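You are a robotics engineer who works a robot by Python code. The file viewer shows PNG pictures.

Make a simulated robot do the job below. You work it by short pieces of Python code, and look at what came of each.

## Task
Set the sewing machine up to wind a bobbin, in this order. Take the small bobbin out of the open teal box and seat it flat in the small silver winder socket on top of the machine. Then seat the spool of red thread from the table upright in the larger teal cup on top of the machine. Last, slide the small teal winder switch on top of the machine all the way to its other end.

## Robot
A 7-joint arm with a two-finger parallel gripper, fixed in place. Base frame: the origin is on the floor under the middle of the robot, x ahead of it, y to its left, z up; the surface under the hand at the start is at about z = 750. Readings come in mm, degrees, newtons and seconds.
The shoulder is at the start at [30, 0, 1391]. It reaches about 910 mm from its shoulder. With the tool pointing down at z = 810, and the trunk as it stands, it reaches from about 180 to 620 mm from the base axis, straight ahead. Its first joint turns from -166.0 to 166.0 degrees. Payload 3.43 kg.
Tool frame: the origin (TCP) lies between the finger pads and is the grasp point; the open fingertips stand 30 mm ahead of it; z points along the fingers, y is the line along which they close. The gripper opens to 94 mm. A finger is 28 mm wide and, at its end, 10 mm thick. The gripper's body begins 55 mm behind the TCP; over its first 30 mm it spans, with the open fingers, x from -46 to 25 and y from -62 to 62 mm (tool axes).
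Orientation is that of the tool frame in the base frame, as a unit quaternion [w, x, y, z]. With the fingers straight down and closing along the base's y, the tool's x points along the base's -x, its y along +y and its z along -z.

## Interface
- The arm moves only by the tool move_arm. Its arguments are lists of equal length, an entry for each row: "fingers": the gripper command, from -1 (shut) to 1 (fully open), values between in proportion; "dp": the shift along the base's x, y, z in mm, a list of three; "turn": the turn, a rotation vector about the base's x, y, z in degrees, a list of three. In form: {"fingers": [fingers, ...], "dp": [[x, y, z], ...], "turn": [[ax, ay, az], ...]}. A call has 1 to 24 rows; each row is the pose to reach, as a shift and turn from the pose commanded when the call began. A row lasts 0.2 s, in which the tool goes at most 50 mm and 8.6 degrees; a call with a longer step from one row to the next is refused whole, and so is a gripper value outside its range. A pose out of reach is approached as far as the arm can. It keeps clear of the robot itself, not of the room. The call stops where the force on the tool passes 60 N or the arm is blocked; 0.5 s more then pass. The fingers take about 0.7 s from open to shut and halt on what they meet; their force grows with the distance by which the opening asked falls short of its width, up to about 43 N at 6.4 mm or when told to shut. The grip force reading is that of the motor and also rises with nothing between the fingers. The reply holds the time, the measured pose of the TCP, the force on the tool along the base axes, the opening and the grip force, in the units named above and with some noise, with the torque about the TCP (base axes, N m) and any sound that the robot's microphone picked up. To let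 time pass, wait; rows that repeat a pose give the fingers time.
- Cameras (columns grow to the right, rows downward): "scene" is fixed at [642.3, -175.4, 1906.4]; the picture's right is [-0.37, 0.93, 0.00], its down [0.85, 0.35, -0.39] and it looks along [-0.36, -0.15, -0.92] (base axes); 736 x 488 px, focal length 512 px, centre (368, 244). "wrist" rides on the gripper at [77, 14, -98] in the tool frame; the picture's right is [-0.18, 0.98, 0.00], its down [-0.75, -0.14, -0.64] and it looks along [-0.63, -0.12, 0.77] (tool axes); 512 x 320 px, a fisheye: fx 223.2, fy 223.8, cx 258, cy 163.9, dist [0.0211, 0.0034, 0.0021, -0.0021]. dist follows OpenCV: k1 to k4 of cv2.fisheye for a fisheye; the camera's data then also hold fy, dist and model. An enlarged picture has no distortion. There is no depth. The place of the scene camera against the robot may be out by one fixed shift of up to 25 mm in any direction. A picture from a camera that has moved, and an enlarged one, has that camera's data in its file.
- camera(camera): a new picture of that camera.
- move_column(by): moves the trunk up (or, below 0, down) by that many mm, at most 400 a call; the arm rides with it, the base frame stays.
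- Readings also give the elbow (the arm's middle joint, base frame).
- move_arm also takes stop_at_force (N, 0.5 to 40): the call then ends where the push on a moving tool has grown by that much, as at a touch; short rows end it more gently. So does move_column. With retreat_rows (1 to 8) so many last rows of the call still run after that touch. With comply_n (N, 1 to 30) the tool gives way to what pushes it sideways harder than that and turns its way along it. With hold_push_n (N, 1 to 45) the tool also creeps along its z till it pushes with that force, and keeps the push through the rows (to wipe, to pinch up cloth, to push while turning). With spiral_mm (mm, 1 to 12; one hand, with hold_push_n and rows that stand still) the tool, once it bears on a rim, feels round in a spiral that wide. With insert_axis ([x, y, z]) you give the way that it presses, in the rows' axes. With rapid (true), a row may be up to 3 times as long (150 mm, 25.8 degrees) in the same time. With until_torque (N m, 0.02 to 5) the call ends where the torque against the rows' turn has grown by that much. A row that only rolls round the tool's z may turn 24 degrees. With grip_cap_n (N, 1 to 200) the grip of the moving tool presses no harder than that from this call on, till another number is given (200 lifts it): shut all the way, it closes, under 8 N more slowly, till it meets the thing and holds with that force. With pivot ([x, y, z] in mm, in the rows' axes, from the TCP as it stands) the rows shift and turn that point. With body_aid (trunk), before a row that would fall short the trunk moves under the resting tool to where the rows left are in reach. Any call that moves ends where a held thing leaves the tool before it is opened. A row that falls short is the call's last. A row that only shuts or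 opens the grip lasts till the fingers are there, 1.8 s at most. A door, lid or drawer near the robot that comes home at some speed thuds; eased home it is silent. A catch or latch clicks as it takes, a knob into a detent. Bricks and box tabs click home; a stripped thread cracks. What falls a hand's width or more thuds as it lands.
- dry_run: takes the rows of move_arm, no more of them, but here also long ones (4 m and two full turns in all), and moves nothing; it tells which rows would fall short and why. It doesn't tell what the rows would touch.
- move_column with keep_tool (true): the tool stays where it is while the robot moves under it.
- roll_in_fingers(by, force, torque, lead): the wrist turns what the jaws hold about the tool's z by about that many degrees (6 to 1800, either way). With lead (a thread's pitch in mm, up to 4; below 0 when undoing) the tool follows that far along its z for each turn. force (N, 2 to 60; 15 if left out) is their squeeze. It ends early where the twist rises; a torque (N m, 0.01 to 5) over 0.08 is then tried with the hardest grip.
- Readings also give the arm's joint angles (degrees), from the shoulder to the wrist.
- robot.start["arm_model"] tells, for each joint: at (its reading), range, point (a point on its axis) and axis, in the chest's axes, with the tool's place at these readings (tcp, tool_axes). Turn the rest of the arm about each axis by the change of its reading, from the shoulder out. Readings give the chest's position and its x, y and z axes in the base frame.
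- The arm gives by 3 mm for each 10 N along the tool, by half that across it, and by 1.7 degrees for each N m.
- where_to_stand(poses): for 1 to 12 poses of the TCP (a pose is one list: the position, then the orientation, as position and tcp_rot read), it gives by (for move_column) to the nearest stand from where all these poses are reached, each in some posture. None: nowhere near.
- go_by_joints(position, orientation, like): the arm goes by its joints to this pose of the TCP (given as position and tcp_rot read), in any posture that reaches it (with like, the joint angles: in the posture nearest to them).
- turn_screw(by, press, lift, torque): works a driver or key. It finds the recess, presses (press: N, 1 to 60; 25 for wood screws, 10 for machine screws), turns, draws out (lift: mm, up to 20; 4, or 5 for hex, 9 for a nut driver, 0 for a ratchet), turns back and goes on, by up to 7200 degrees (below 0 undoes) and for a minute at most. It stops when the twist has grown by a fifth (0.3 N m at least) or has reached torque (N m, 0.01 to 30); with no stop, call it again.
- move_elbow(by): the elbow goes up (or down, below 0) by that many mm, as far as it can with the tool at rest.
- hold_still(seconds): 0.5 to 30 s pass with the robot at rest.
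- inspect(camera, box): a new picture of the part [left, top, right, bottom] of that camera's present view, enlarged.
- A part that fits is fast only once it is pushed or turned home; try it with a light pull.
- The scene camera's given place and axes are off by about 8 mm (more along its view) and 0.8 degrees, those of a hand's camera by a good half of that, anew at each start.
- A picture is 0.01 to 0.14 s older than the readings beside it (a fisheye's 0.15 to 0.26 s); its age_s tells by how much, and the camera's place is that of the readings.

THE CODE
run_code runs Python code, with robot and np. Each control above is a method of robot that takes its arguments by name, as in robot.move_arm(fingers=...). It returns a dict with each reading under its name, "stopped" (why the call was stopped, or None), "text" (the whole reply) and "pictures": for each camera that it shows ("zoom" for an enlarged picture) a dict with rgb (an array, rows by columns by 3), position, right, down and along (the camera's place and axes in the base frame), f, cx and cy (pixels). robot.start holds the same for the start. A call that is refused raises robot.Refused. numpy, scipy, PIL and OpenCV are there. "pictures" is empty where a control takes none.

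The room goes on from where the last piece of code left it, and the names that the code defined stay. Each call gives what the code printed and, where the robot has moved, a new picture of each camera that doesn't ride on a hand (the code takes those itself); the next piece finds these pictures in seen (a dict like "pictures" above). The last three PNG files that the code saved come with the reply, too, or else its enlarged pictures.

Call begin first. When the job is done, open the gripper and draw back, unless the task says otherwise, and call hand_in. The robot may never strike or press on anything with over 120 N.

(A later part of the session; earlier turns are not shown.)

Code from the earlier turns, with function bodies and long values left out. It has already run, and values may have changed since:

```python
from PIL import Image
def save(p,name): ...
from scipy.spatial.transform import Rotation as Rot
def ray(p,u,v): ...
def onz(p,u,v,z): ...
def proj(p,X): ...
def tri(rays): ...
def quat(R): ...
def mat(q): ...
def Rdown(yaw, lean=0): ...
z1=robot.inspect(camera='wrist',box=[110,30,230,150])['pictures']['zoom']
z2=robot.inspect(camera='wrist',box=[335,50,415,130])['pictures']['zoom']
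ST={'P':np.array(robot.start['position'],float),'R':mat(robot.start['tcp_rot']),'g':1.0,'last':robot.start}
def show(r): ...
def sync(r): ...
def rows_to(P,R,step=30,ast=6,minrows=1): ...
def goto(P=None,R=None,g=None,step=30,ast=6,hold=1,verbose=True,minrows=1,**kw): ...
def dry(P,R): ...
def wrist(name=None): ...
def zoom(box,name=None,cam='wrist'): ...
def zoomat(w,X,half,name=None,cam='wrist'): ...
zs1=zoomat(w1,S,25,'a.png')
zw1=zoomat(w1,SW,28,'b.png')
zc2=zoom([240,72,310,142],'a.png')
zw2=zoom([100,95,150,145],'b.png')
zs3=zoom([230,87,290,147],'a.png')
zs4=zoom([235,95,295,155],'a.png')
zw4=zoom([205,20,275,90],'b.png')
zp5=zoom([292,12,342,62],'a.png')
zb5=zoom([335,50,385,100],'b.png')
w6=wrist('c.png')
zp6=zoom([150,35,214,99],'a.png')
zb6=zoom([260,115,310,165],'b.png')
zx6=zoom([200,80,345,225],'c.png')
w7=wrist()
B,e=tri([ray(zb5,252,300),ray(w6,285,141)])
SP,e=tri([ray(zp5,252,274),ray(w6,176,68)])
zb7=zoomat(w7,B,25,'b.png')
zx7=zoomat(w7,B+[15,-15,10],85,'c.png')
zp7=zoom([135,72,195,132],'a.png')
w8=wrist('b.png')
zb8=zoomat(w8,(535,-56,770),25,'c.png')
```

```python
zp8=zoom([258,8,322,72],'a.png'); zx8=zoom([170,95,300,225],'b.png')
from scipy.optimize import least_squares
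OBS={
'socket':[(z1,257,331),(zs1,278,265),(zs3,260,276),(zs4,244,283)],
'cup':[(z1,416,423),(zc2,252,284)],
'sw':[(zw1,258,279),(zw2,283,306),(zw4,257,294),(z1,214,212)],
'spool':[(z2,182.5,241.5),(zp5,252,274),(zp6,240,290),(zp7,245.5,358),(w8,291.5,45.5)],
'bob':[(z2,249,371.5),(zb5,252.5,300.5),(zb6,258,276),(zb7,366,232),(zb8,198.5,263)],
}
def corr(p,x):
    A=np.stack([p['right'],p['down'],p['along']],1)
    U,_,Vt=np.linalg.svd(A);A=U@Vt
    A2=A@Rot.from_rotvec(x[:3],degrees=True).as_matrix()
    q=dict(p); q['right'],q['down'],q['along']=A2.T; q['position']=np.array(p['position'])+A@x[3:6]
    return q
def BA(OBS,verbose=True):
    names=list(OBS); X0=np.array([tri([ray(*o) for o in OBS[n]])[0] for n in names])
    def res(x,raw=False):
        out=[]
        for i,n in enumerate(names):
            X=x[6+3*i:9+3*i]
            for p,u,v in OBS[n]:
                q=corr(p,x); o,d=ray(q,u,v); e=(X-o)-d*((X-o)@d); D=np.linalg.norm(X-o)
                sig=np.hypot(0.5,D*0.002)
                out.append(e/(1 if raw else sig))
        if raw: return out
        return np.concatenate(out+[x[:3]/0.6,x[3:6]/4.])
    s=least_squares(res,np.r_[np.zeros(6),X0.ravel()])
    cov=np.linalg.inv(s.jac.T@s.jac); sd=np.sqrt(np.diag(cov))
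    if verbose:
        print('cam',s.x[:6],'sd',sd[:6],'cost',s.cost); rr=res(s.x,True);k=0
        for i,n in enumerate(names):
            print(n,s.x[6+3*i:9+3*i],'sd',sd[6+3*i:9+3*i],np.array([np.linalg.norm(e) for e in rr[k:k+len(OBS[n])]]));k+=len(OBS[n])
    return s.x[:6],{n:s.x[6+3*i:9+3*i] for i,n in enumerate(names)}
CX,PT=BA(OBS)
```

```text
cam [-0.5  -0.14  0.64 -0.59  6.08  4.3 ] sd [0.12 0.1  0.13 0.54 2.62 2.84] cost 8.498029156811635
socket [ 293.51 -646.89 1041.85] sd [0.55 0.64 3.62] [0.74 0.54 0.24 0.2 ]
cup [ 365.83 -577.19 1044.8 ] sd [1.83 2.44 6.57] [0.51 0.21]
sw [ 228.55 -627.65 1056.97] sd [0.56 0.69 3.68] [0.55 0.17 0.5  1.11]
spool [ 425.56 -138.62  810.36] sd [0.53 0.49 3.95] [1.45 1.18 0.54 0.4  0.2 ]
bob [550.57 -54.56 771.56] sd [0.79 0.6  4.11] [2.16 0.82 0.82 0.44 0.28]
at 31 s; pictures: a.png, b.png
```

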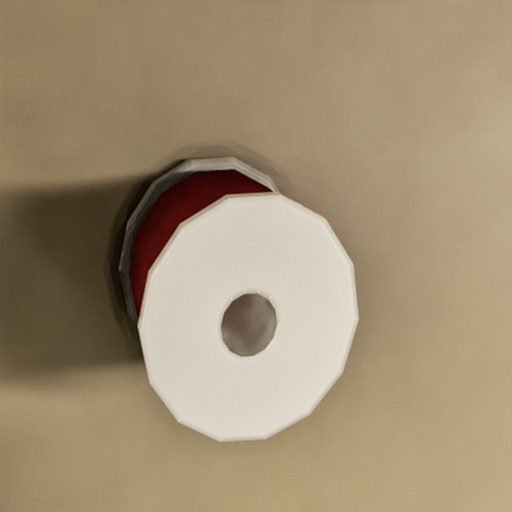

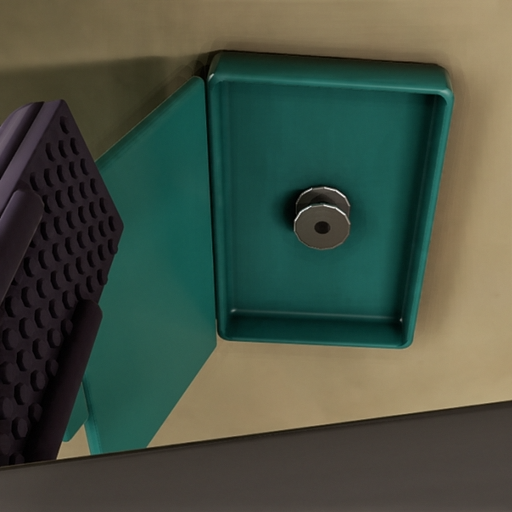

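```python
OBS['spool'][4]=(zp8,248.5,324)
OBS['bob'].append((zx8,321.5,227.5))
OBS['lidA']=[(zx6,35,430),(zx7,156,496)]
OBS['hingeA']=[(zx6,103,237),(zx7,138,346),(zx8,201,76)]
OBS['boxFL']=[(zx6,224,62),(zx7,92,180),(zx8,448,88),(zb5,186,70)]
CX,PT=BA({k:v for k,v in OBS.items() if k not in('boxFL','lidA','hingeA')})
C=lambda p: corr(p,CX)
for n in ('lidA','hingeA','boxFL'): print(n,tri([ray(C(p),u,v) for p,u,v in OBS[n]]))
def rad(p,c,pts):
    return np.array([np.linalg.norm(onz(C(p),u,v,c[2])-c) for u,v in pts])
print('bob r',rad(zb7,PT['bob'],[(279,255),(455,210),(375,140),(358,319)]))
print('spool r',rad(zp8,PT['spool'],[(138,320),(358,320),(225,195),(265,439)]))
print('socket rin',rad(zs3,PT['socket'],[(136,280),(388,275),(260,175),(260,380)]),'rout',rad(zs3,PT['socket'],[(117,280),(404,275),(260,149),(260,403)]))
print('cup rin',rad(zc2,PT['cup'],[(119,290),(384,280),(252,166),(252,410)]),'rout',rad(zc2,PT['cup'],[(96,290),(408,280),(252,140),(252,428)]))
def zfor(p,c,r,uv):
    zs=np.arange(c[2]-70,c[2]+5,0.1); d=np.array([np.linalg.norm((onz(C(p),*uv,z)-c)[:2]) for z in zs])
    return [round(z-c[2],1) for z,a,b in zip(zs,d[:-1],d[1:]) if (a-r)*(b-r)<0]
print('bob bottom flange top',zfor(zb8,PT['bob'],10.3,(200,168)),zfor(zb6,PT['bob'],10.3,(250,175)))
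print('spool bottom',zfor(zp7,PT['spool'],15.5,(405,145)))
print('socket base',zfor(zs3,PT['socket'],14.5,(260,124)),'floor',zfor(zs3,PT['socket'],12,(260,358)))
print('cup base',zfor(zc2,PT['cup'],21,(252,99)),'floor',zfor(zc2,PT['cup'],17.5,(252,369)))
for uv in [(210,68),(452,88),(410,345),(219,340)]: print(onz(C(zx8),*uv,777))
```

```text
cam [-0.49 -0.13  0.64 -0.76  6.08  4.33] sd [0.12 0.1  0.13 0.53 2.61 2.84] cost 8.638039630337195
socket [ 293.4  -646.94 1041.76] sd [0.54 0.64 3.62] [0.71 0.53 0.19 0.2 ]
cup [ 365.68 -577.21 1044.8 ] sd [1.83 2.45 6.58] [0.54 0.22]
sw [ 228.44 -627.73 1056.88] sd [0.55 0.69 3.67] [0.51 0.2  0.47 1.12]
spool [ 425.35 -138.62  810.47] sd [0.52 0.48 3.95] [1.54 1.08 0.68 0.36 0.33]
bob [550.56 -54.64 771.43] sd [0.7  0.58 4.06] [2.03 0.92 0.83 0.51 0.18 0.07]
lidA (array([ 555.41, -143.48,  851.52]), [1.13, 1.13])
hingeA (array([ 538.15, -125.19,  775.07]), [1.4, 0.64, 1.06])
boxFL (array([483.29, -68.72, 771.1 ]), [0.43, 1.27, 1.22, 1.26])
bob r [10.39 10.34 11.02 10.01]
spool r [15.56 15.57 16.09 15.36]
socket rin [13.13 13.39 11.72 13.71] rout [15.12 15.08 14.62 16.89]
cup rin [17.77 17.66 16.43 19.16] rout [20.85 20.87 19.78 22.13]
bob bottom flange top [np.float64(-41.3), np.float64(-11.3)] [np.float64(-41.9), np.float64(-9.3)]
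spool bottom [np.float64(-54.8)]
socket base [np.float64(-57.0), np.float64(-5.2)] floor [np.float64(-1.8)]
cup base [np.float64(-10.8)] floor [np.float64(-8.7)]
[ 531.98 -126.01  777.  ]
[479.82 -71.55 777.  ]
[560.85  10.07 777.  ]
[616.93 -42.8  777.  ]
at 31 s; pictures: none, as the robot has not moved
```

```python
goto((520,-60,900),Rdown(-45,0))
ims=[];FZ={}
for wd in (60,36,21):
    r=goto(g=wd/47-1,hold=5)
    FZ[wd]=(r['grip_width'],zoom([180,50,340,210],f'f{wd}.png'),r)
```

```text
t 35.5 pos [519.3 -59.3 900.5] F [-0.9, -0.8, -0.3] T [-0.02, 0.02, 0.0] w 94.2 gf 0.1 stop None
  err [-0.7  0.7  0.5] [-0.08  0.41  0.08] j [-3.1, 48.5, -13.4, 102.5, 19.0, 31.6, 22.7]
t 37.5 pos [519.6 -59.3 900.1] F [-0.1, 0.1, 0.5] T [0.01, -0.02, -0.04] w 60.1 gf 0.1 stop None
  err [-0.4  0.7  0.1] [-0.08  0.41  0.08] j [-3.1, 48.6, -13.4, 102.4, 19.0, 31.6, 22.6]
t 39.3 pos [519.3 -59.6 900.4] F [0.0, -0.1, -0.1] T [0.0, 0.03, 0.0] w 36.0 gf 0.1 stop None
  err [-0.7  0.4  0.4] [-0.08  0.41  0.08] j [-3.1, 48.5, -13.4, 102.4, 19.0, 31.6, 22.6]
t 41.1 pos [519.6 -59.7 900. ] F [-0.7, -0.2, -0.3] T [0.0, 0.02, 0.03] w 20.9 gf 0.0 stop None
  err [-0.4  0.3  0. ] [-0.08  0.41  0.08] j [-3.1, 48.6, -13.4, 102.3, 19.0, 31.6, 22.6]
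at 41 s; pictures: scene, f60.png, f36.png, f21.png
```

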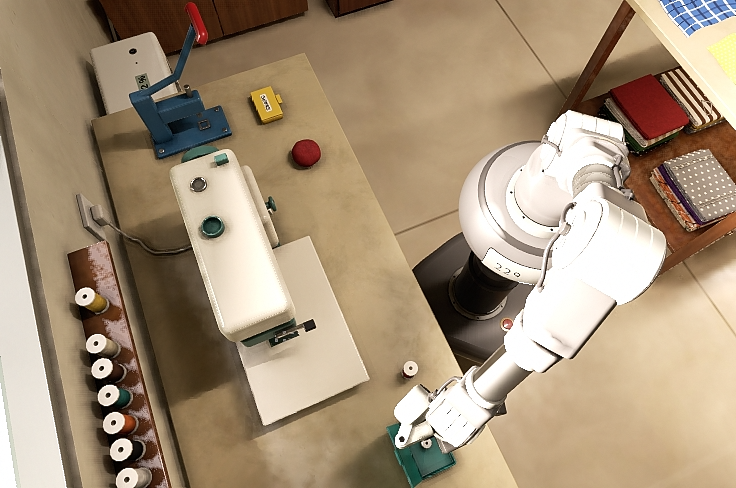

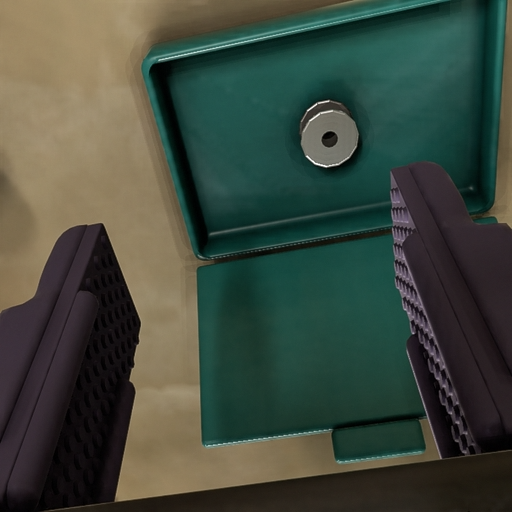

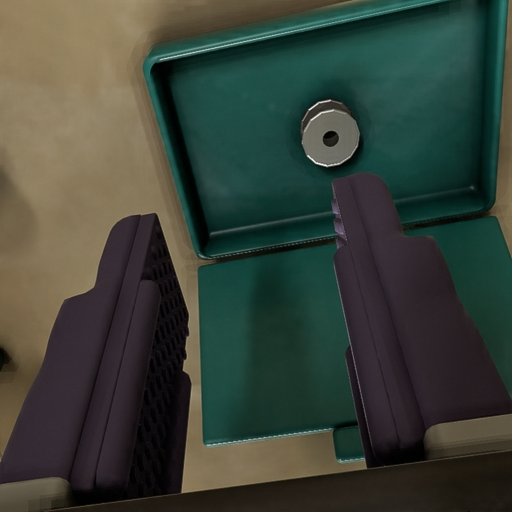

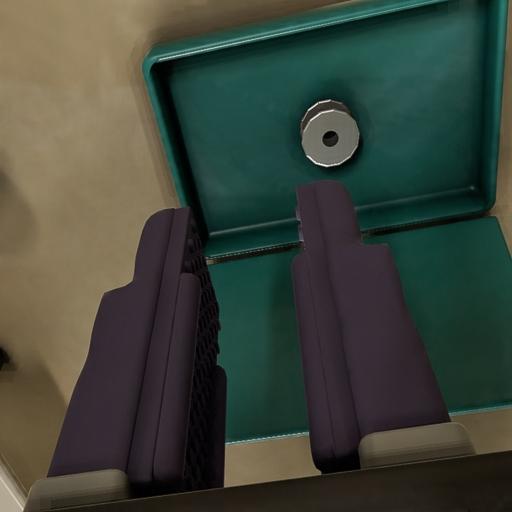

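```python
def toolframe(p,r):
    P=np.array(r['position']);R=mat(r['tcp_rot'])
    q=dict(p)
    q['position']=R.T@(np.array(p['position'])-P)
    for k in('right','down','along'): q[k]=R.T@np.array(p[k])
    return q
for wd,(l,rr) in {60:((103,223),(391,168)),36:((157,213),(333,180)),21:((190,208),(297,187))}.items():
    w,p,r=FZ[wd]
    for nm,pp in (('raw',p),('cor',C(p))):
        q=toolframe(pp,r)
        o1,d1=ray(q,*l);o2,d2=ray(q,*rr)
        X,e=tri([(o1+[0,w/2,0],d1),(o2-[0,w/2,0],d2)])
        print(wd,nm,q['position'],X,e)
w,p,r=FZ[60];q=toolframe(C(p),r)
o,d=ray(q,140,322);print('far corner',o+d*(-30-o[1])/d[1])
o,d=ray(q,103,223);print('near corner',o+d*(-30-o[1])/d[1])
```

```text
60 raw [ 75.82  14.15 -97.58] [21.82  2.86 23.41] [0.38, 0.38]
60 cor [ 68.65  12.04 -98.17] [13.63  0.65 22.36] [0.05, 0.05]
36 raw [ 75.75  14.22 -97.58] [22.73  3.23 20.98] [0.17, 0.17]
36 cor [ 68.58  12.11 -98.17] [14.56  1.03 19.94] [0.02, 0.02]
21 raw [ 75.89  14.23 -97.58] [25.29  3.59 15.32] [0.19, 0.19]
21 cor [ 68.72  12.11 -98.17] [17.17  1.4  14.31] [0.07, 0.07]
far corner [-13.38 -30.    23.48]
near corner [ 12.78 -30.    24.09]
at 41 s; pictures: none, as the robot has not moved
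```

```python
def fine(P,R=None,n=2,tol=0.5):
    # null the steady tracking error
    P=np.array(P,float)
    for i in range(n):
        r=robot.hold_still(seconds=0.5); m=np.array(r['position'])
        e=P-m
        if np.linalg.norm(e)<tol: break
        r=goto(ST['P']+e,verbose=False,hold=2)
    show(r); return r
Rg=Rdown(-45,0)
goto((550.6,-54.6,870),Rg,g=38/47-1,hold=3)
goto((550.6,-54.6,818),Rg,step=12,hold=2)
r=fine((550.6,-54.6,818))
w9=wrist('a.png'); zb9=zoom([200,70,330,200],'b.png'); r9=r
print(proj(C(zb9),PT['bob']))
```

```text
t 42.3 pos [551.1 -54.4 871. ] F [0.4, 0.6, 0.0] T [0.01, 0.01, 0.01] w 37.9 gf 0.1 stop None
  err [0.5 0.2 1. ] [-0.14  0.56  0.08] j [-3.3, 55.0, -13.0, 94.4, 19.4, 33.2, 24.1]
t 43.8 pos [549.8 -55.1 818.1] F [-0.4, 0.4, -0.8] T [0.02, 0.0, 0.02] w 37.9 gf 0.0 stop None
  err [-0.8 -0.5  0.1] [-0.14  0.56  0.08] j [-2.0, 61.7, -11.3, 91.5, 20.4, 29.3, 23.5]
t 46.2 pos [548.2 -53.1 817.8] F [-0.5, -0.4, -0.3] T [0.01, -0.01, -0.01] w 37.9 gf 0.0 stop None
[[240.29 174.55]]
at 46 s; pictures: scene, a.png, b.png
```

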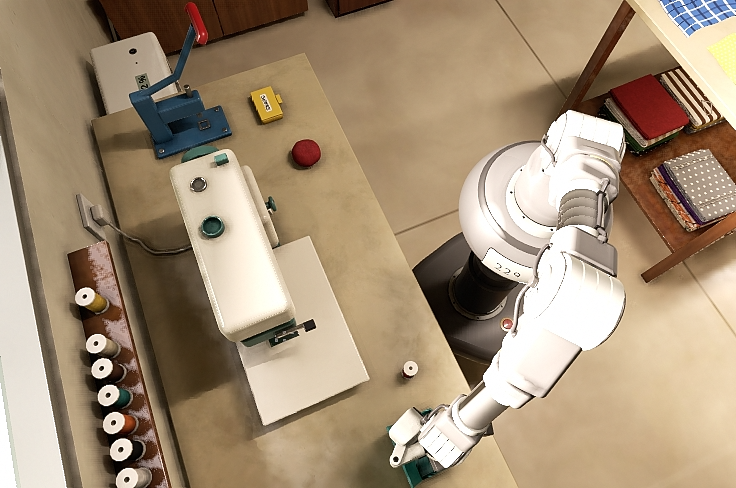

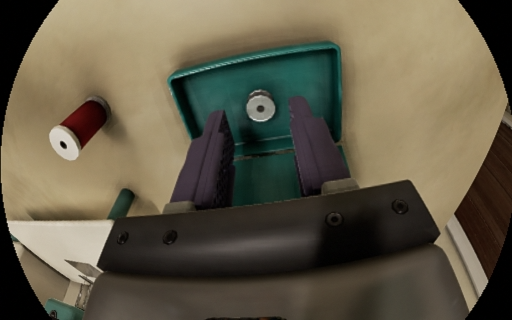

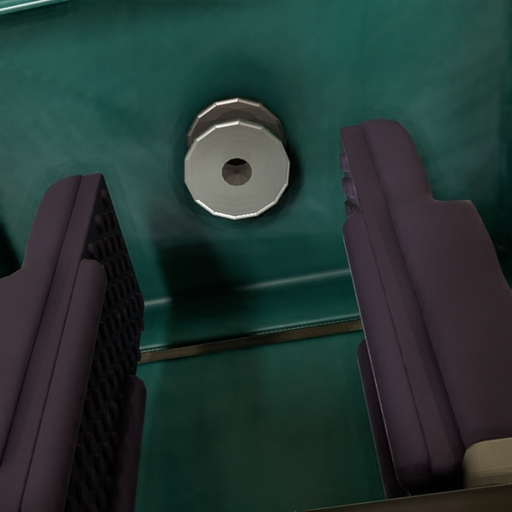

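```python
print(ST['P'])
def meas(n=1):
    rs=[robot.hold_still(seconds=0.5) for i in range(n)]
    return np.mean([r['position'] for r in rs],0),rs[-1]
m,r=meas(3);print(m)
ST['P']=m.copy()
r=goto((550.6,-54.6,805),step=5,hold=2)
m,r=meas(2);print(m)
r=goto((550.6,-54.6,775),step=1.5,hold=0,stop_at_force=2.5)
print(r['text'])
zb10=zoom([200,70,330,200],'b.png'); r10=r
```

```text
[548.6 -53.5 818.8]
[548.  -53.1 817.9]
t 48.8 pos [549.8 -56.1 805.4] F [-0.2, -0.4, 0.5] T [0.01, 0.01, 0.0] w 37.9 gf 0.0 stop None
  err [-0.8 -1.5  0.4] [-0.19  0.45  0.08] j [-1.7, 63.3, -10.9, 90.6, 20.5, 28.4, 23.3]
[549.7  -56.05 805.35]
!! time_s: 53.6
position: [551.1, -55.4, 784.1]
tcp_rot: [-0.002, 0.382, 0.924, -0.002]
force: [-0.6, 0.1, 2.2]
ft_torque: [0.01, -0.02, 0.03]
grip_width: 37.9
grasp_force: 0.0
joint angles: [-1.2, 66.2, -10.3, 88.9, 20.8, 27.2, 23.2]
elbow: [379.6, 1.6, 1274.6]
joints allow a turn about the tool's z of: [180.0, -260.0]
trunk travel left (down, up): [-170.0, 420.0]
chest position: [0.3, 0.7, 1159.8]
chest axes: [[1.0, 0.0, -0.0002], [0.0, 1.0, 0.0], [0.0002, 0.0, 1.0]]
stopped in row 16: the force on the tool changed by as much as was asked; the commanded pose now lies on the row's line, as far along as the tool got
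time_s: 53.6
position: [551.1, -55.4, 784.1]
tcp_rot: [-0.002, 0.382, 0.924, -0.002]
force: [-0.6, 0.1, 2.2]
ft_torque: [0.01, -0.02, 0.03]
grip_width: 37.9
grasp_force: 0.0
joint angles: [-1.2, 66.2, -10.3, 88.9, 20.8, 27.2, 23.2]
elbow: [379.6, 1.6, 1274.6]
joints allow a turn about the tool's z of: [180.0, -260.0]
trunk travel left (down, up): [-170.0, 420.0]
chest position: [0.3, 0.7, 1159.8]
chest axes: [[1.0, 0.0, -0.0002], [0.0, 1.0, 0.0], [0.0002, 0.0, 1.0]]
stopped in row 16: the force on the tool changed by as much as was asked; the commanded pose now lies on the row's line, as far along as the tool got
at 54 s; pictures: scene, b.png
```

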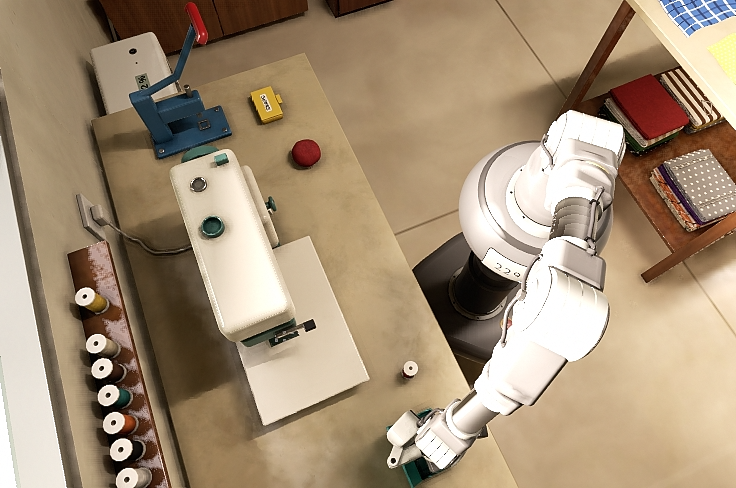

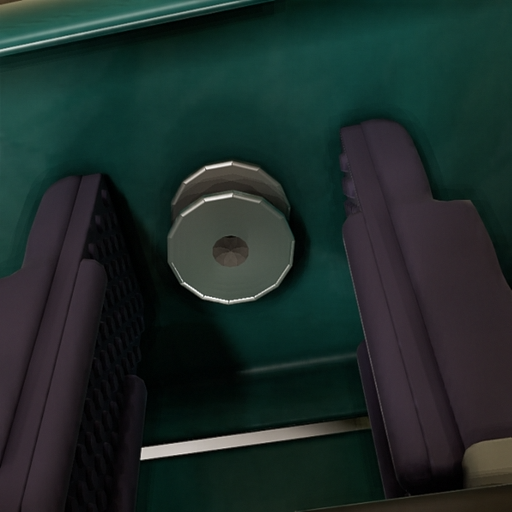

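```python
OBS['bob']+= [(zb9,236.5,171.5),(zb10,231,251)]
for k in('boxFL','lidA','hingeA'): OBS.pop(k,None)
def BA(OBS,zfix={},verbose=True):
    names=list(OBS); X0=np.array([tri([ray(*o) for o in OBS[n]])[0] for n in names])
    def res(x,raw=False):
        out=[]
        for i,n in enumerate(names):
            X=x[6+3*i:9+3*i]
            for p,u,v in OBS[n]:
                q=corr(p,x); o,d=ray(q,u,v); e=(X-o)-d*((X-o)@d); D=np.linalg.norm(X-o)
                out.append(e/(1 if raw else np.hypot(0.5,D*0.002)))
        if raw: return out
        return np.concatenate(out+[x[:3]/0.6,x[3:6]/4.]+[[(x[8+3*names.index(n)]-z)/0.5] for n,z in zfix.items()])
    s=least_squares(res,np.r_[np.zeros(6),X0.ravel()])
    cov=np.linalg.inv(s.jac.T@s.jac); sd=np.sqrt(np.diag(cov))
    if verbose:
        print('cam',s.x[:6],'sd',sd[:6],'cost',s.cost); rr=res(s.x,True);k=0
        for i,n in enumerate(names):
            print(n,s.x[6+3*i:9+3*i],'sd',sd[6+3*i:9+3*i],np.array([np.linalg.norm(e) for e in rr[k:k+len(OBS[n])]]));k+=len(OBS[n])
    return s.x[:6],{n:s.x[6+3*i:9+3*i] for i,n in enumerate(names)}
CX,PT=BA(OBS,{'bob':765.6})
q=toolframe(C(zb10),r10); print(q['position'])
print('bob top in tool',onz(q,231,251,18.5), 'r',[np.linalg.norm(onz(q,u,v,18.5)-onz(q,231,251,18.5)) for u,v in [(167,250),(295,245),(235,304),(235,191)]])
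print('bottom flange',onz(q,232,161,29), 'tips',onz(q,102,174,29.5),onz(q,341,127,29.5),onz(q,144,300,29.5))
```

```text
cam [-0.55 -0.11  0.58 -0.73  2.1   8.54] sd [0.11 0.1  0.12 0.49 0.75 1.11] cost 12.471047564119555
socket [ 293.51 -646.91 1036.51] sd [0.53 0.64 1.28] [0.78 0.57 0.26 0.23]
cup [ 365.5  -576.76 1039.87] sd [1.81 2.42 5.46] [0.7  0.29]
sw [ 228.63 -627.7  1051.51] sd [0.52 0.68 1.41] [0.65 0.31 0.47 1.11]
spool [ 425.27 -138.71  804.62] sd [0.51 0.47 1.21] [1.46 1.08 0.68 0.39 0.35]
bob [550.46 -54.61 765.7 ] sd [0.45 0.45 0.5 ] [1.99 0.9  0.83 0.62 0.14 0.07 0.96 0.91]
[ 68.17  12.7  -93.41]
bob top in tool [-0.06  0.54 18.5 ] r [np.float64(10.326290312635702), np.float64(10.337378344177731), np.float64(10.499495538116753), np.float64(10.683460183438507)]
bottom flange [10.26  2.77 29.  ] tips [ 11.92 -18.79  29.5 ] [12.36 20.83 29.5 ] [-14.02 -18.5   29.5 ]
at 54 s; pictures: none, as the robot has not moved
```

```python
from PIL import ImageDraw
def circ(c,r,z=None,n=80):
    a=np.linspace(0,2*np.pi,n); return np.stack([c[0]+r*np.cos(a),c[1]+r*np.sin(a),np.full(n,c[2] if z is None else z)],1)
def overlay(p,curves,name=None,scale=1.5):
    im=Image.fromarray(p['rgb']); im=im.resize((int(im.width*scale),int(im.height*scale)),Image.LANCZOS); d=ImageDraw.Draw(im)
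    for X,col in curves:
        uv=(proj(C(p),X)+0.5)*scale
        for a in uv: d.ellipse([a[0]-1,a[1]-1,a[0]+1,a[1]+1],fill=col)
    if name: im.save(name)
    return im
def fitcirc(p,pts,z):
    X=np.array([onz(C(p),u,v,z) for u,v in pts])[:,:2]
    A=np.c_[2*X,np.ones(len(X))]; s=np.linalg.lstsq(A,(X**2).sum(1),rcond=None)[0]
    r=np.sqrt(s[2]+s[0]**2+s[1]**2); return np.r_[s[:2],z],r,np.linalg.norm(X-s[:2],axis=1)-r
S=PT['socket']
print(fitcirc(zs3,[(136,280),(388,275),(260,175),(260,380),(170,205),(350,205),(170,350),(350,350)],S[2]))
print(fitcirc(zs4,[(125,295),(373,290),(250,183),(245,387)],S[2]))
print(fitcirc(zs1,[(187,270),(367,262),(277,193),(277,338)],S[2]))
for p,n in((zs3,'a.png'),(zs4,'b.png')):
    overlay(p,[(circ(S,13),'red'),(circ(S,15.5),'red'),(circ(S,15.5,S[2]-7),'blue'),(circ(S,13,S[2]-5),'yellow')],n)
Cc=PT['cup']
overlay(zc2,[(circ(Cc,17.7),'red'),(circ(Cc,20.9),'red'),(circ(Cc,20.9,Cc[2]-13),'blue'),(circ(Cc,17.7,Cc[2]-11),'yellow')],'c.png')
```

```text
(array([ 293.19, -647.96, 1036.51]), np.float64(13.002568239668694), array([ 0.13,  0.32, -0.3 , -0.32,  0.24, -0.21, -0.02,  0.13]))
(array([ 294.26, -646.94, 1036.51]), np.float64(12.566764387489911), array([-0.01, -0.01,  0.01,  0.01]))
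(array([ 294.17, -647.55, 1036.51]), np.float64(12.692145913841287), array([-0.13, -0.13,  0.14,  0.13]))
at 54 s; pictures: a.png, b.png, c.png
```

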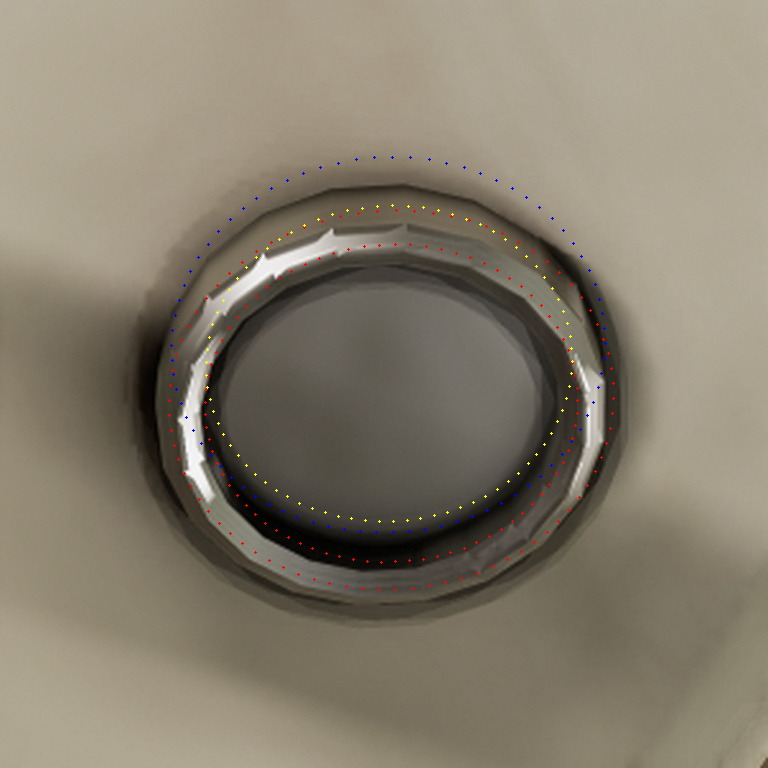

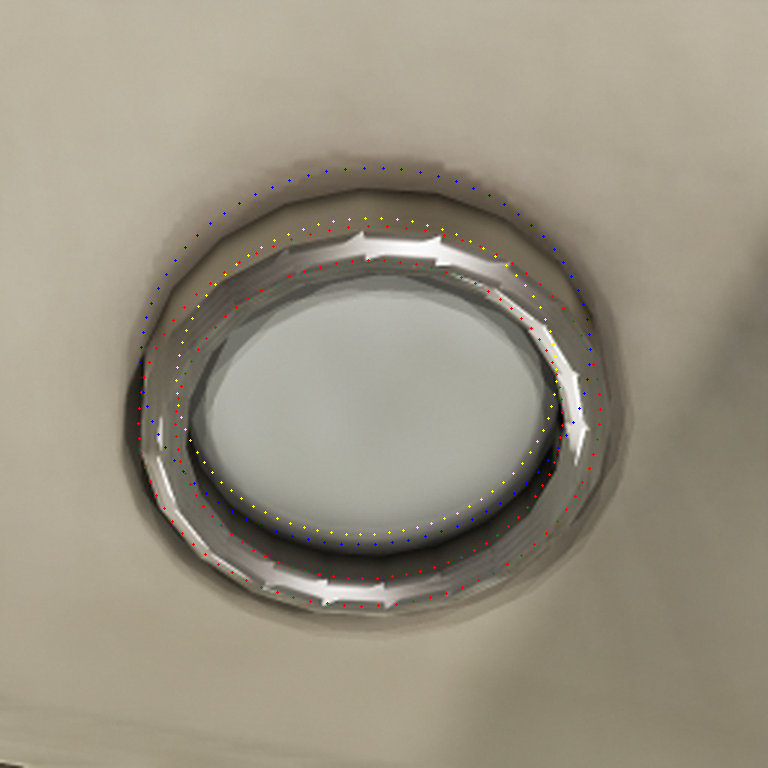

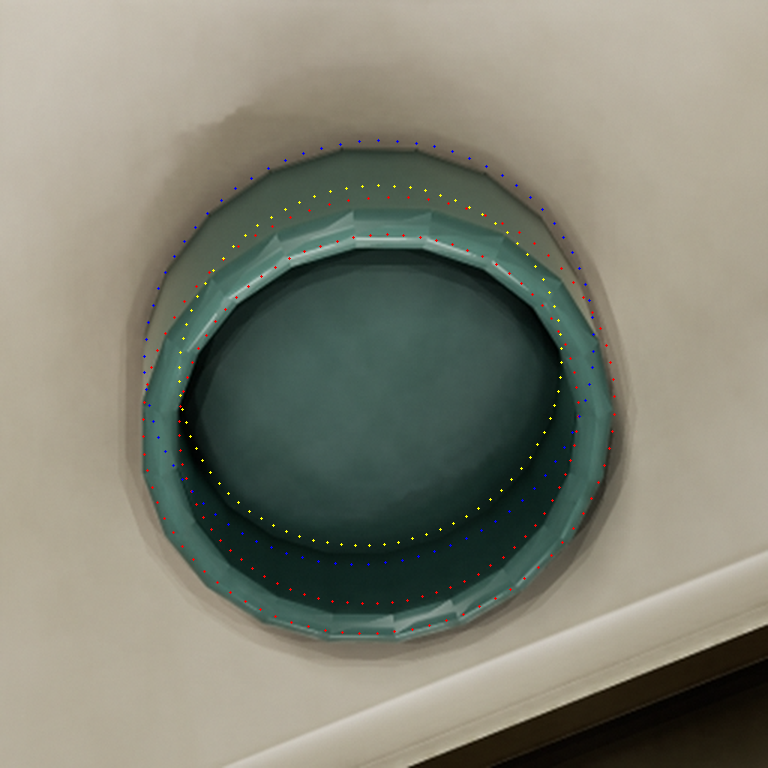

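```python
r=goto(ST['P']+[0,0,6.0],step=2,hold=3)
m,r=meas(2);print(m)
r=goto(g=-1,hold=8,grip_cap_n=12)
print(r['text'])
zb11=zoom([200,70,330,200],'a.png'); r11=r
```

```text
t 54.9 pos [551.4 -55.8 790. ] F [0.1, 0.5, 0.3] T [-0.01, 0.0, 0.01] w 37.9 gf 0.1 stop None
  err [ 0.3 -0.4 -0.1] [-0.11  0.04  0.  ] j [-1.4, 65.3, -10.5, 89.5, 20.7, 27.5, 23.3]
[551.5  -55.8  789.95]
t 59.3 pos [552.3 -55.1 790.2] F [0.0, 0.1, 0.3] T [-0.01, 0.05, 0.0] w 19.5 gf 9.9 stop None
  err [1.2 0.3 0.1] [ 0.04  0.11 -0.  ] j [-1.5, 65.3, -10.5, 89.5, 20.7, 27.6, 23.4]
time_s: 59.3
position: [552.3, -55.1, 790.2]
tcp_rot: [-0.003, 0.382, 0.924, -0.002]
force: [0.0, 0.1, 0.3]
mean force: [-0.04, -0.01, 0.01]
ft_torque: [-0.01, 0.05, 0.0]
grip_width: 19.5
grasp_force: 9.9
joint angles: [-1.5, 65.3, -10.5, 89.5, 20.7, 27.6, 23.4]
elbow: [374.9, 2.9, 1279.4]
joints allow a turn about the tool's z of: [180.0, -260.0]
trunk travel left (down, up): [-170.0, 420.0]
chest position: [0.5, 0.7, 1159.8]
chest axes: [[1.0, 0.0, -0.0003], [0.0, 1.0, 0.0], [0.0003, 0.0, 1.0]]
at 59 s; pictures: scene, a.png
```

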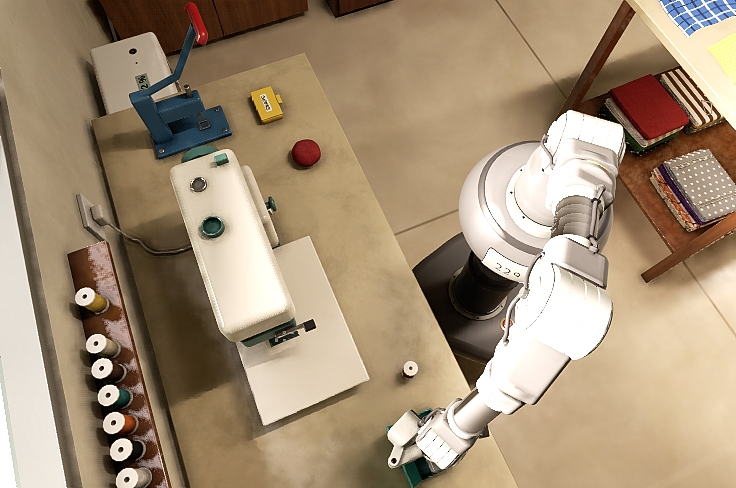

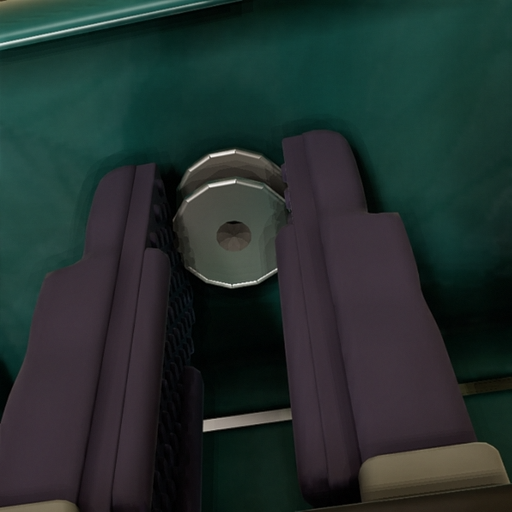

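```python
r=goto(ST['P']+[0,0,20],step=4,hold=1)
r=goto(ST['P']+[-10,10,110],step=20,hold=2)
m,r=meas()
zb12=zoom([200,70,330,200],'a.png'); r12=r
q=toolframe(C(zb11),r11); print('in tool',onz(q,233.5,235,24.5))
```

```text
t 60.7 pos [551.3 -54.  810.3] F [-0.4, -0.5, 0.2] T [-0.01, -0.02, 0.01] w 19.5 gf 9.2 stop None
  err [0.2 1.4 0.2] [ 0.04  0.11 -0.  ] j [-1.9, 62.8, -11.1, 90.8, 20.4, 28.9, 23.6]
t 62.5 pos [540.5 -44.6 921.4] F [0.0, -0.9, 0.9] T [0.02, 0.03, 0.01] w 19.5 gf 10.0 stop None
  err [-0.6  0.8  1.3] [ 0.04  0.11 -0.  ] j [-5.5, 48.1, -14.4, 98.2, 17.9, 36.5, 26.0]
in tool [-0.01 -0.21 24.5 ]
at 63 s; pictures: scene, a.png
```

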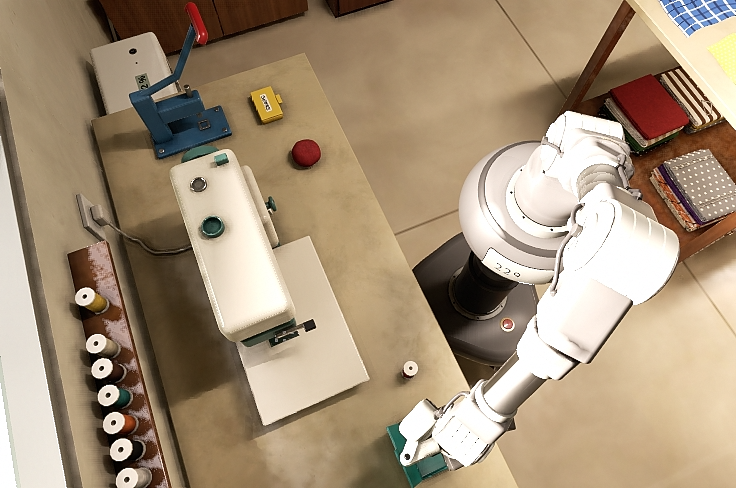

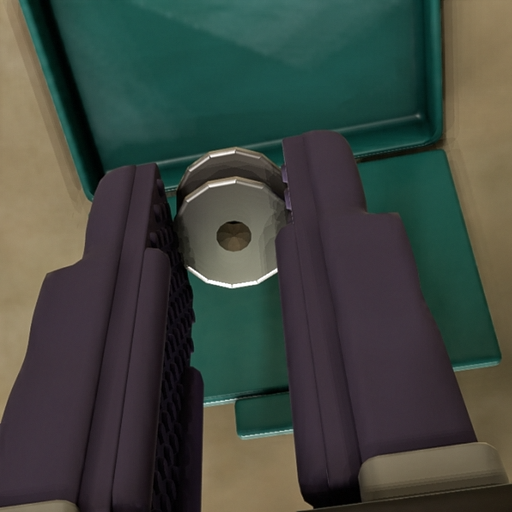

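```python
r=robot.move_column(by=120); sync(r); show(r)
goto((500,-100,1150),Rdown(-45,0),step=25)
goto((420,-380,1160),Rdown(-50,0),step=30)
goto((300,-590,1150),Rdown(-60,0),step=30)
dry((293.7,-647.4,1100),Rdown(-60,0))
```

```text
t 64.9 pos [ 541.5  -45.5 1038.7] F [0.0, 0.2, 0.2] T [0.04, 0.0, 0.0] w 19.5 gf 9.9 stop None
t 66.7 pos [ 499.4 -100.9 1151.9] F [0.0, -0.6, 0.2] T [-0.01, 0.0, -0.03] w 19.5 gf 9.8 stop None
  err [-0.6 -0.9  1.9] [ 0.06 -0.15  0.08] j [-1.9, 32.1, -18.2, 105.0, 13.8, 44.9, 21.5]
t 69.4 pos [ 419.7 -379.3 1161.4] F [-1.2, 0.3, -0.5] T [-0.03, 0.01, -0.02] w 19.5 gf 9.6 stop None
  err [-0.3  0.7  1.4] [ 0.26 -0.25 -0.05] j [30.9, 39.8, -19.8, 89.6, 16.0, 53.5, -6.2]
t 71.7 pos [ 300.4 -590.6 1153.8] F [-1.5, -0.5, 0.5] T [-0.04, 0.0, 0.01] w 19.5 gf 9.4 stop None
  err [ 0.4 -0.6  3.8] [ 0.3  -0.17  0.25] j [56.3, 57.8, -20.7, 56.0, 19.0, 69.3, -14.9]
every row is in reach
at 72 s; pictures: scene
```

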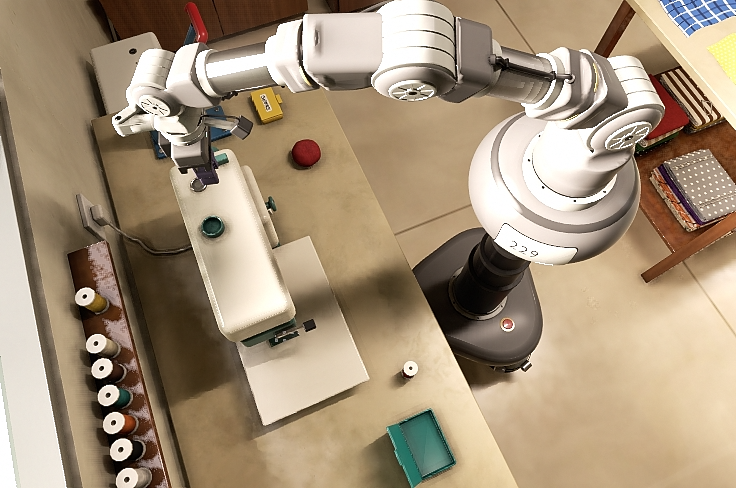

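```python
Rs=Rdown(-60,0)
m,r=meas();sync(r)
r=goto((293.7,-647.4,1104),Rs,step=12,hold=3)
m,r=meas(2);print(m,r['joint angles'],r['chest position'])
w13=wrist('b.png')
zb13=zoom([200,60,330,190]); r13=r
overlay(zb13,[(circ(S,12.8),'red'),(circ(S,15.5),'red')],'a.png')
```

```text
t 74.3 pos [ 293.7 -647.2 1102.3] F [-0.6, -0.2, 0.2] T [0.01, -0.03, -0.01] w 19.5 gf 10.0 stop None
  err [ 0.   0.2 -1.7] [ 0.14 -0.21  0.16] j [63.8, 76.1, -19.6, 25.8, 19.6, 79.7, -12.5]
[ 293.05 -646.95 1101.5 ] [63.6, 76.0, -19.8, 26.2, 19.5, 79.5, -12.1] [1.2, -0.2, 1280.3]
at 75 s; pictures: scene, b.png, a.png
```

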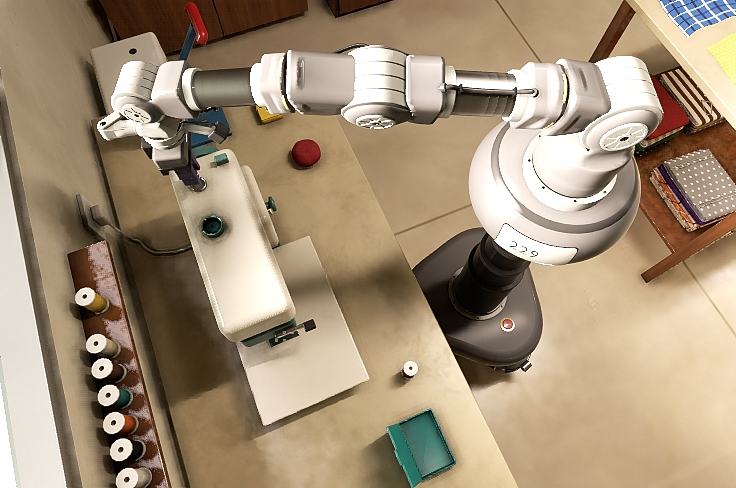

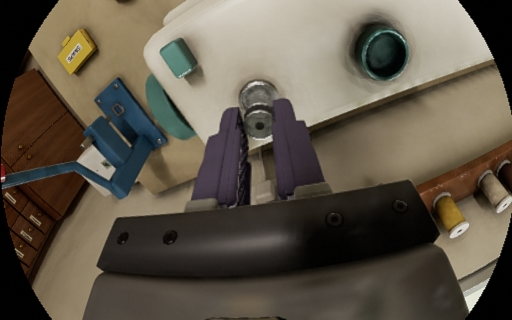

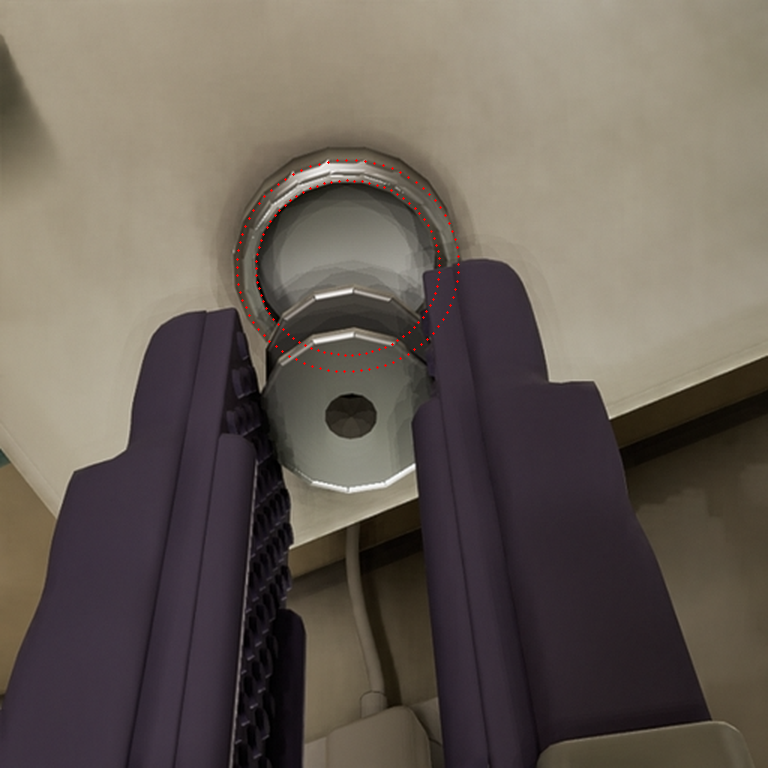

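```python
ST['P']=m.copy()
r=goto((293.6,-647.6,1078),step=4,hold=3)
m,r=meas(2);print(m,r['joint angles'],r['tcp_rot'])
zb14=zoom([220,75,300,155]); r14=r
Rm=mat(r['tcp_rot']); bb=m+Rm@[0,-0.2,36]; print('bobbin bottom',bb)
overlay(zb14,[(circ(S,12.8),'red'),(circ(S,15.5),'red'),(circ(bb,10.4,S[2]),'yellow'),(circ(bb,10.4,bb[2]+11.5),'cyan')],'a.png')
```

```text
t 77.1 pos [ 292.9 -648.1 1077.9] F [0.7, 0.9, 0.5] T [-0.03, 0.02, -0.02] w 19.5 gf 10.3 stop None
  err [-0.7 -0.5 -0.1] [ 0.11  0.2  -0.26] j [63.7, 77.9, -19.6, 26.1, 19.5, 77.6, -12.1]
[ 292.8  -648.1  1077.85] [63.7, 77.9, -19.6, 26.1, 19.5, 77.6, -12.1] [-0.002, 0.502, 0.865, 0.0]
bobbin bottom [ 292.5  -648.13 1041.85]
at 78 s; pictures: scene, a.png
```

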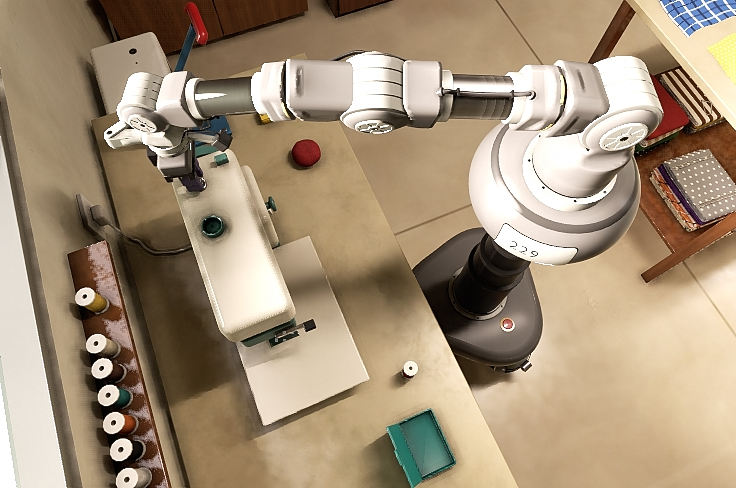

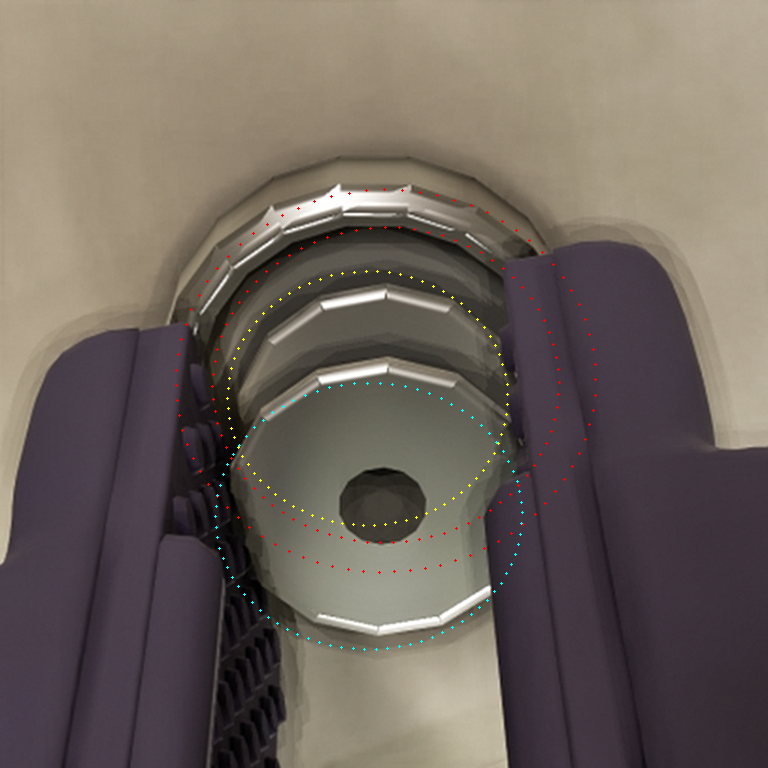

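```python
r=goto(ST['P']+[0,0,-15],step=0.8,hold=0,stop_at_force=3,verbose=False)
m,r=meas(2);print(m,r['mean force'] if 'mean force' in r else r['force'])
zb15=zoom([220,75,300,155],'a.png'); r15=r
```

```text
!! time_s: 80.1
position: [293.8, -647.6, 1075.4]
tcp_rot: [-0.002, 0.502, 0.865, 0.0]
force: [-1.1, 0.1, 1.8]
ft_torque: [0.03, 0.0, -0.01]
grip_width: 19.5
grasp_force: 9.9
joint angles: [63.8, 78.3, -19.5, 25.6, 19.5, 77.6, -12.0]
elbow: [177.3, -332.8, 1320.8]
joints allow a turn about the tool's z of: [190.0, -160.0]
trunk travel left (down, up): [-290.0, 300.0]
chest position: [1.1, 0.0, 1280.2]
chest axes: [[1.0, 0.0, -0.0001], [0.0, 1.0, 0.0002], [0.0001, -0.0002, 1.0]]
stopped in row 7: the force on the tool changed by as much as was asked; the commanded pose now lies on the row's line, as far along as the tool got
[ 293.8 -647.6 1075.4] [-0.01, 0.55, 1.32]
at 81 s; pictures: scene, a.png
```

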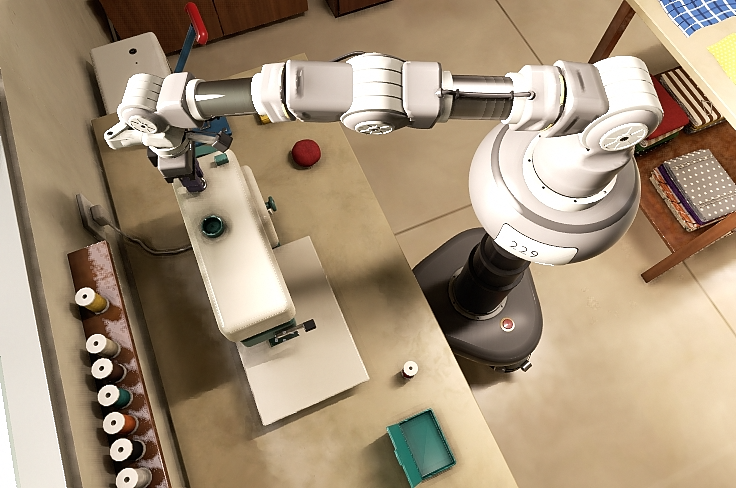

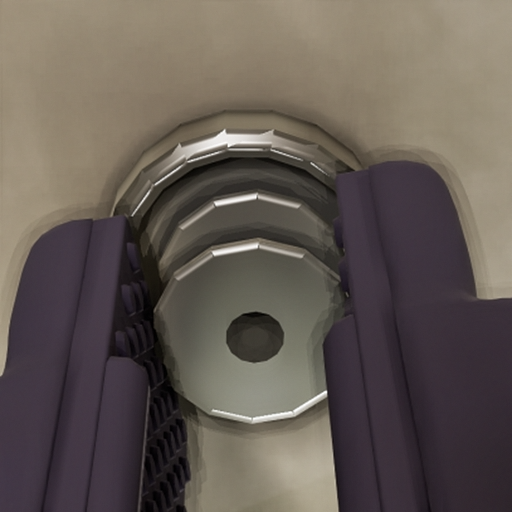

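```python
hd=np.array([np.cos(np.radians(-60)),np.sin(np.radians(-60)),0])
r=goto(ST['P']+[0,0,2.5],step=1,hold=2)
r=goto(ST['P']-1.8*hd,step=0.5,hold=3)
m,r=meas(2);print(m)
r=goto(ST['P']+[0,0,-12],step=0.7,hold=0,stop_at_force=3,verbose=False)
m,r=meas(2);print(m,r['mean force'] if 'mean force' in r else r['force'],r['ft_torque'])
zb16=zoom([220,75,300,155],'a.png'); r16=r
```

```text
t 82.5 pos [ 293.  -648.1 1079. ] F [-0.1, -0.4, -0.7] T [-0.05, -0.02, 0.03] w 19.5 gf 9.8 stop None
  err [-0.8 -0.5  1.1] [0. 0. 0.] j [63.7, 78.0, -19.5, 25.8, 19.5, 77.8, -12.0]
t 84.0 pos [ 293.2 -645.2 1077.1] F [0.4, 0.5, -0.6] T [-0.04, -0.02, 0.02] w 19.5 gf 9.5 stop None
  err [ 0.3   0.84 -0.8 ] [0. 0. 0.] j [63.5, 77.3, -19.5, 27.4, 19.5, 76.9, -12.3]
[ 293.2 -645.2 1077.1]
!! time_s: 87.2
position: [293.7, -646.8, 1075.7]
tcp_rot: [-0.002, 0.502, 0.865, 0.0]
force: [-0.5, 1.1, 0.9]
ft_torque: [0.03, 0.02, 0.04]
grip_width: 19.5
grasp_force: 9.8
joint angles: [63.5, 77.6, -19.5, 27.3, 19.5, 76.7, -12.3]
elbow: [181.0, -327.5, 1325.2]
joints allow a turn about the tool's z of: [190.0, -170.0]
trunk travel left (down, up): [-290.0, 300.0]
chest position: [1.1, 0.0, 1280.3]
chest axes: [[1.0, 0.0, -0.0001], [0.0, 1.0, 0.0002], [0.0001, -0.0002, 1.0]]
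stopped in row 8: the force on the tool changed by as much as was asked; the commanded pose now lies on the row's line, as far along as the tool got
[ 293.1 -644.7 1074.8] [0.33, -0.83, 1.27] [-0.01, -0.01, 0.0]
at 88 s; pictures: scene, a.png
```

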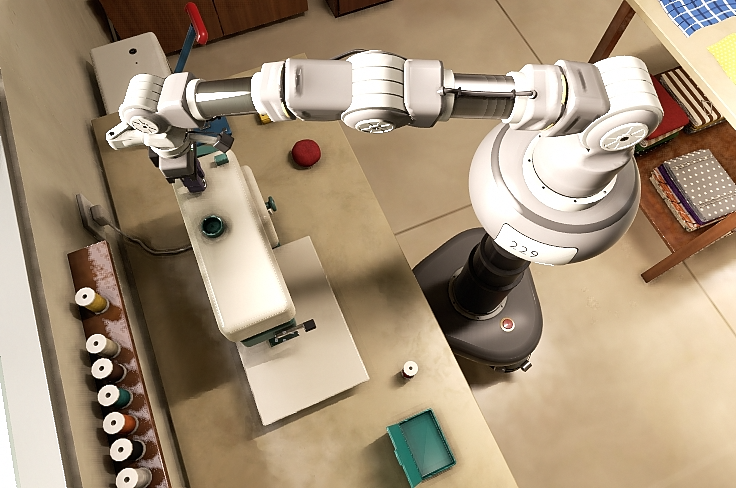

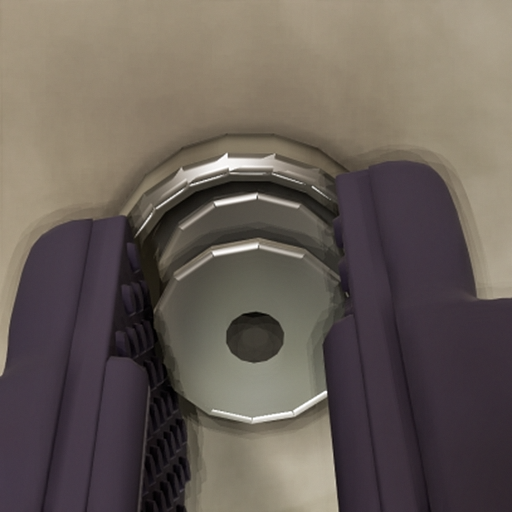

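```python
zsn=zoom([170,160,230,210],'a.png',cam='scene')
za=zoom([232,88,288,144]); 
Image.fromarray(za['rgb']).resize((1024,1024),Image.LANCZOS).save('b.png')
Image.fromarray(zs3['rgb']).resize((1024,1024),Image.LANCZOS).save('c.png')
```

```text
at 88 s; pictures: a.png, b.png, c.png
```

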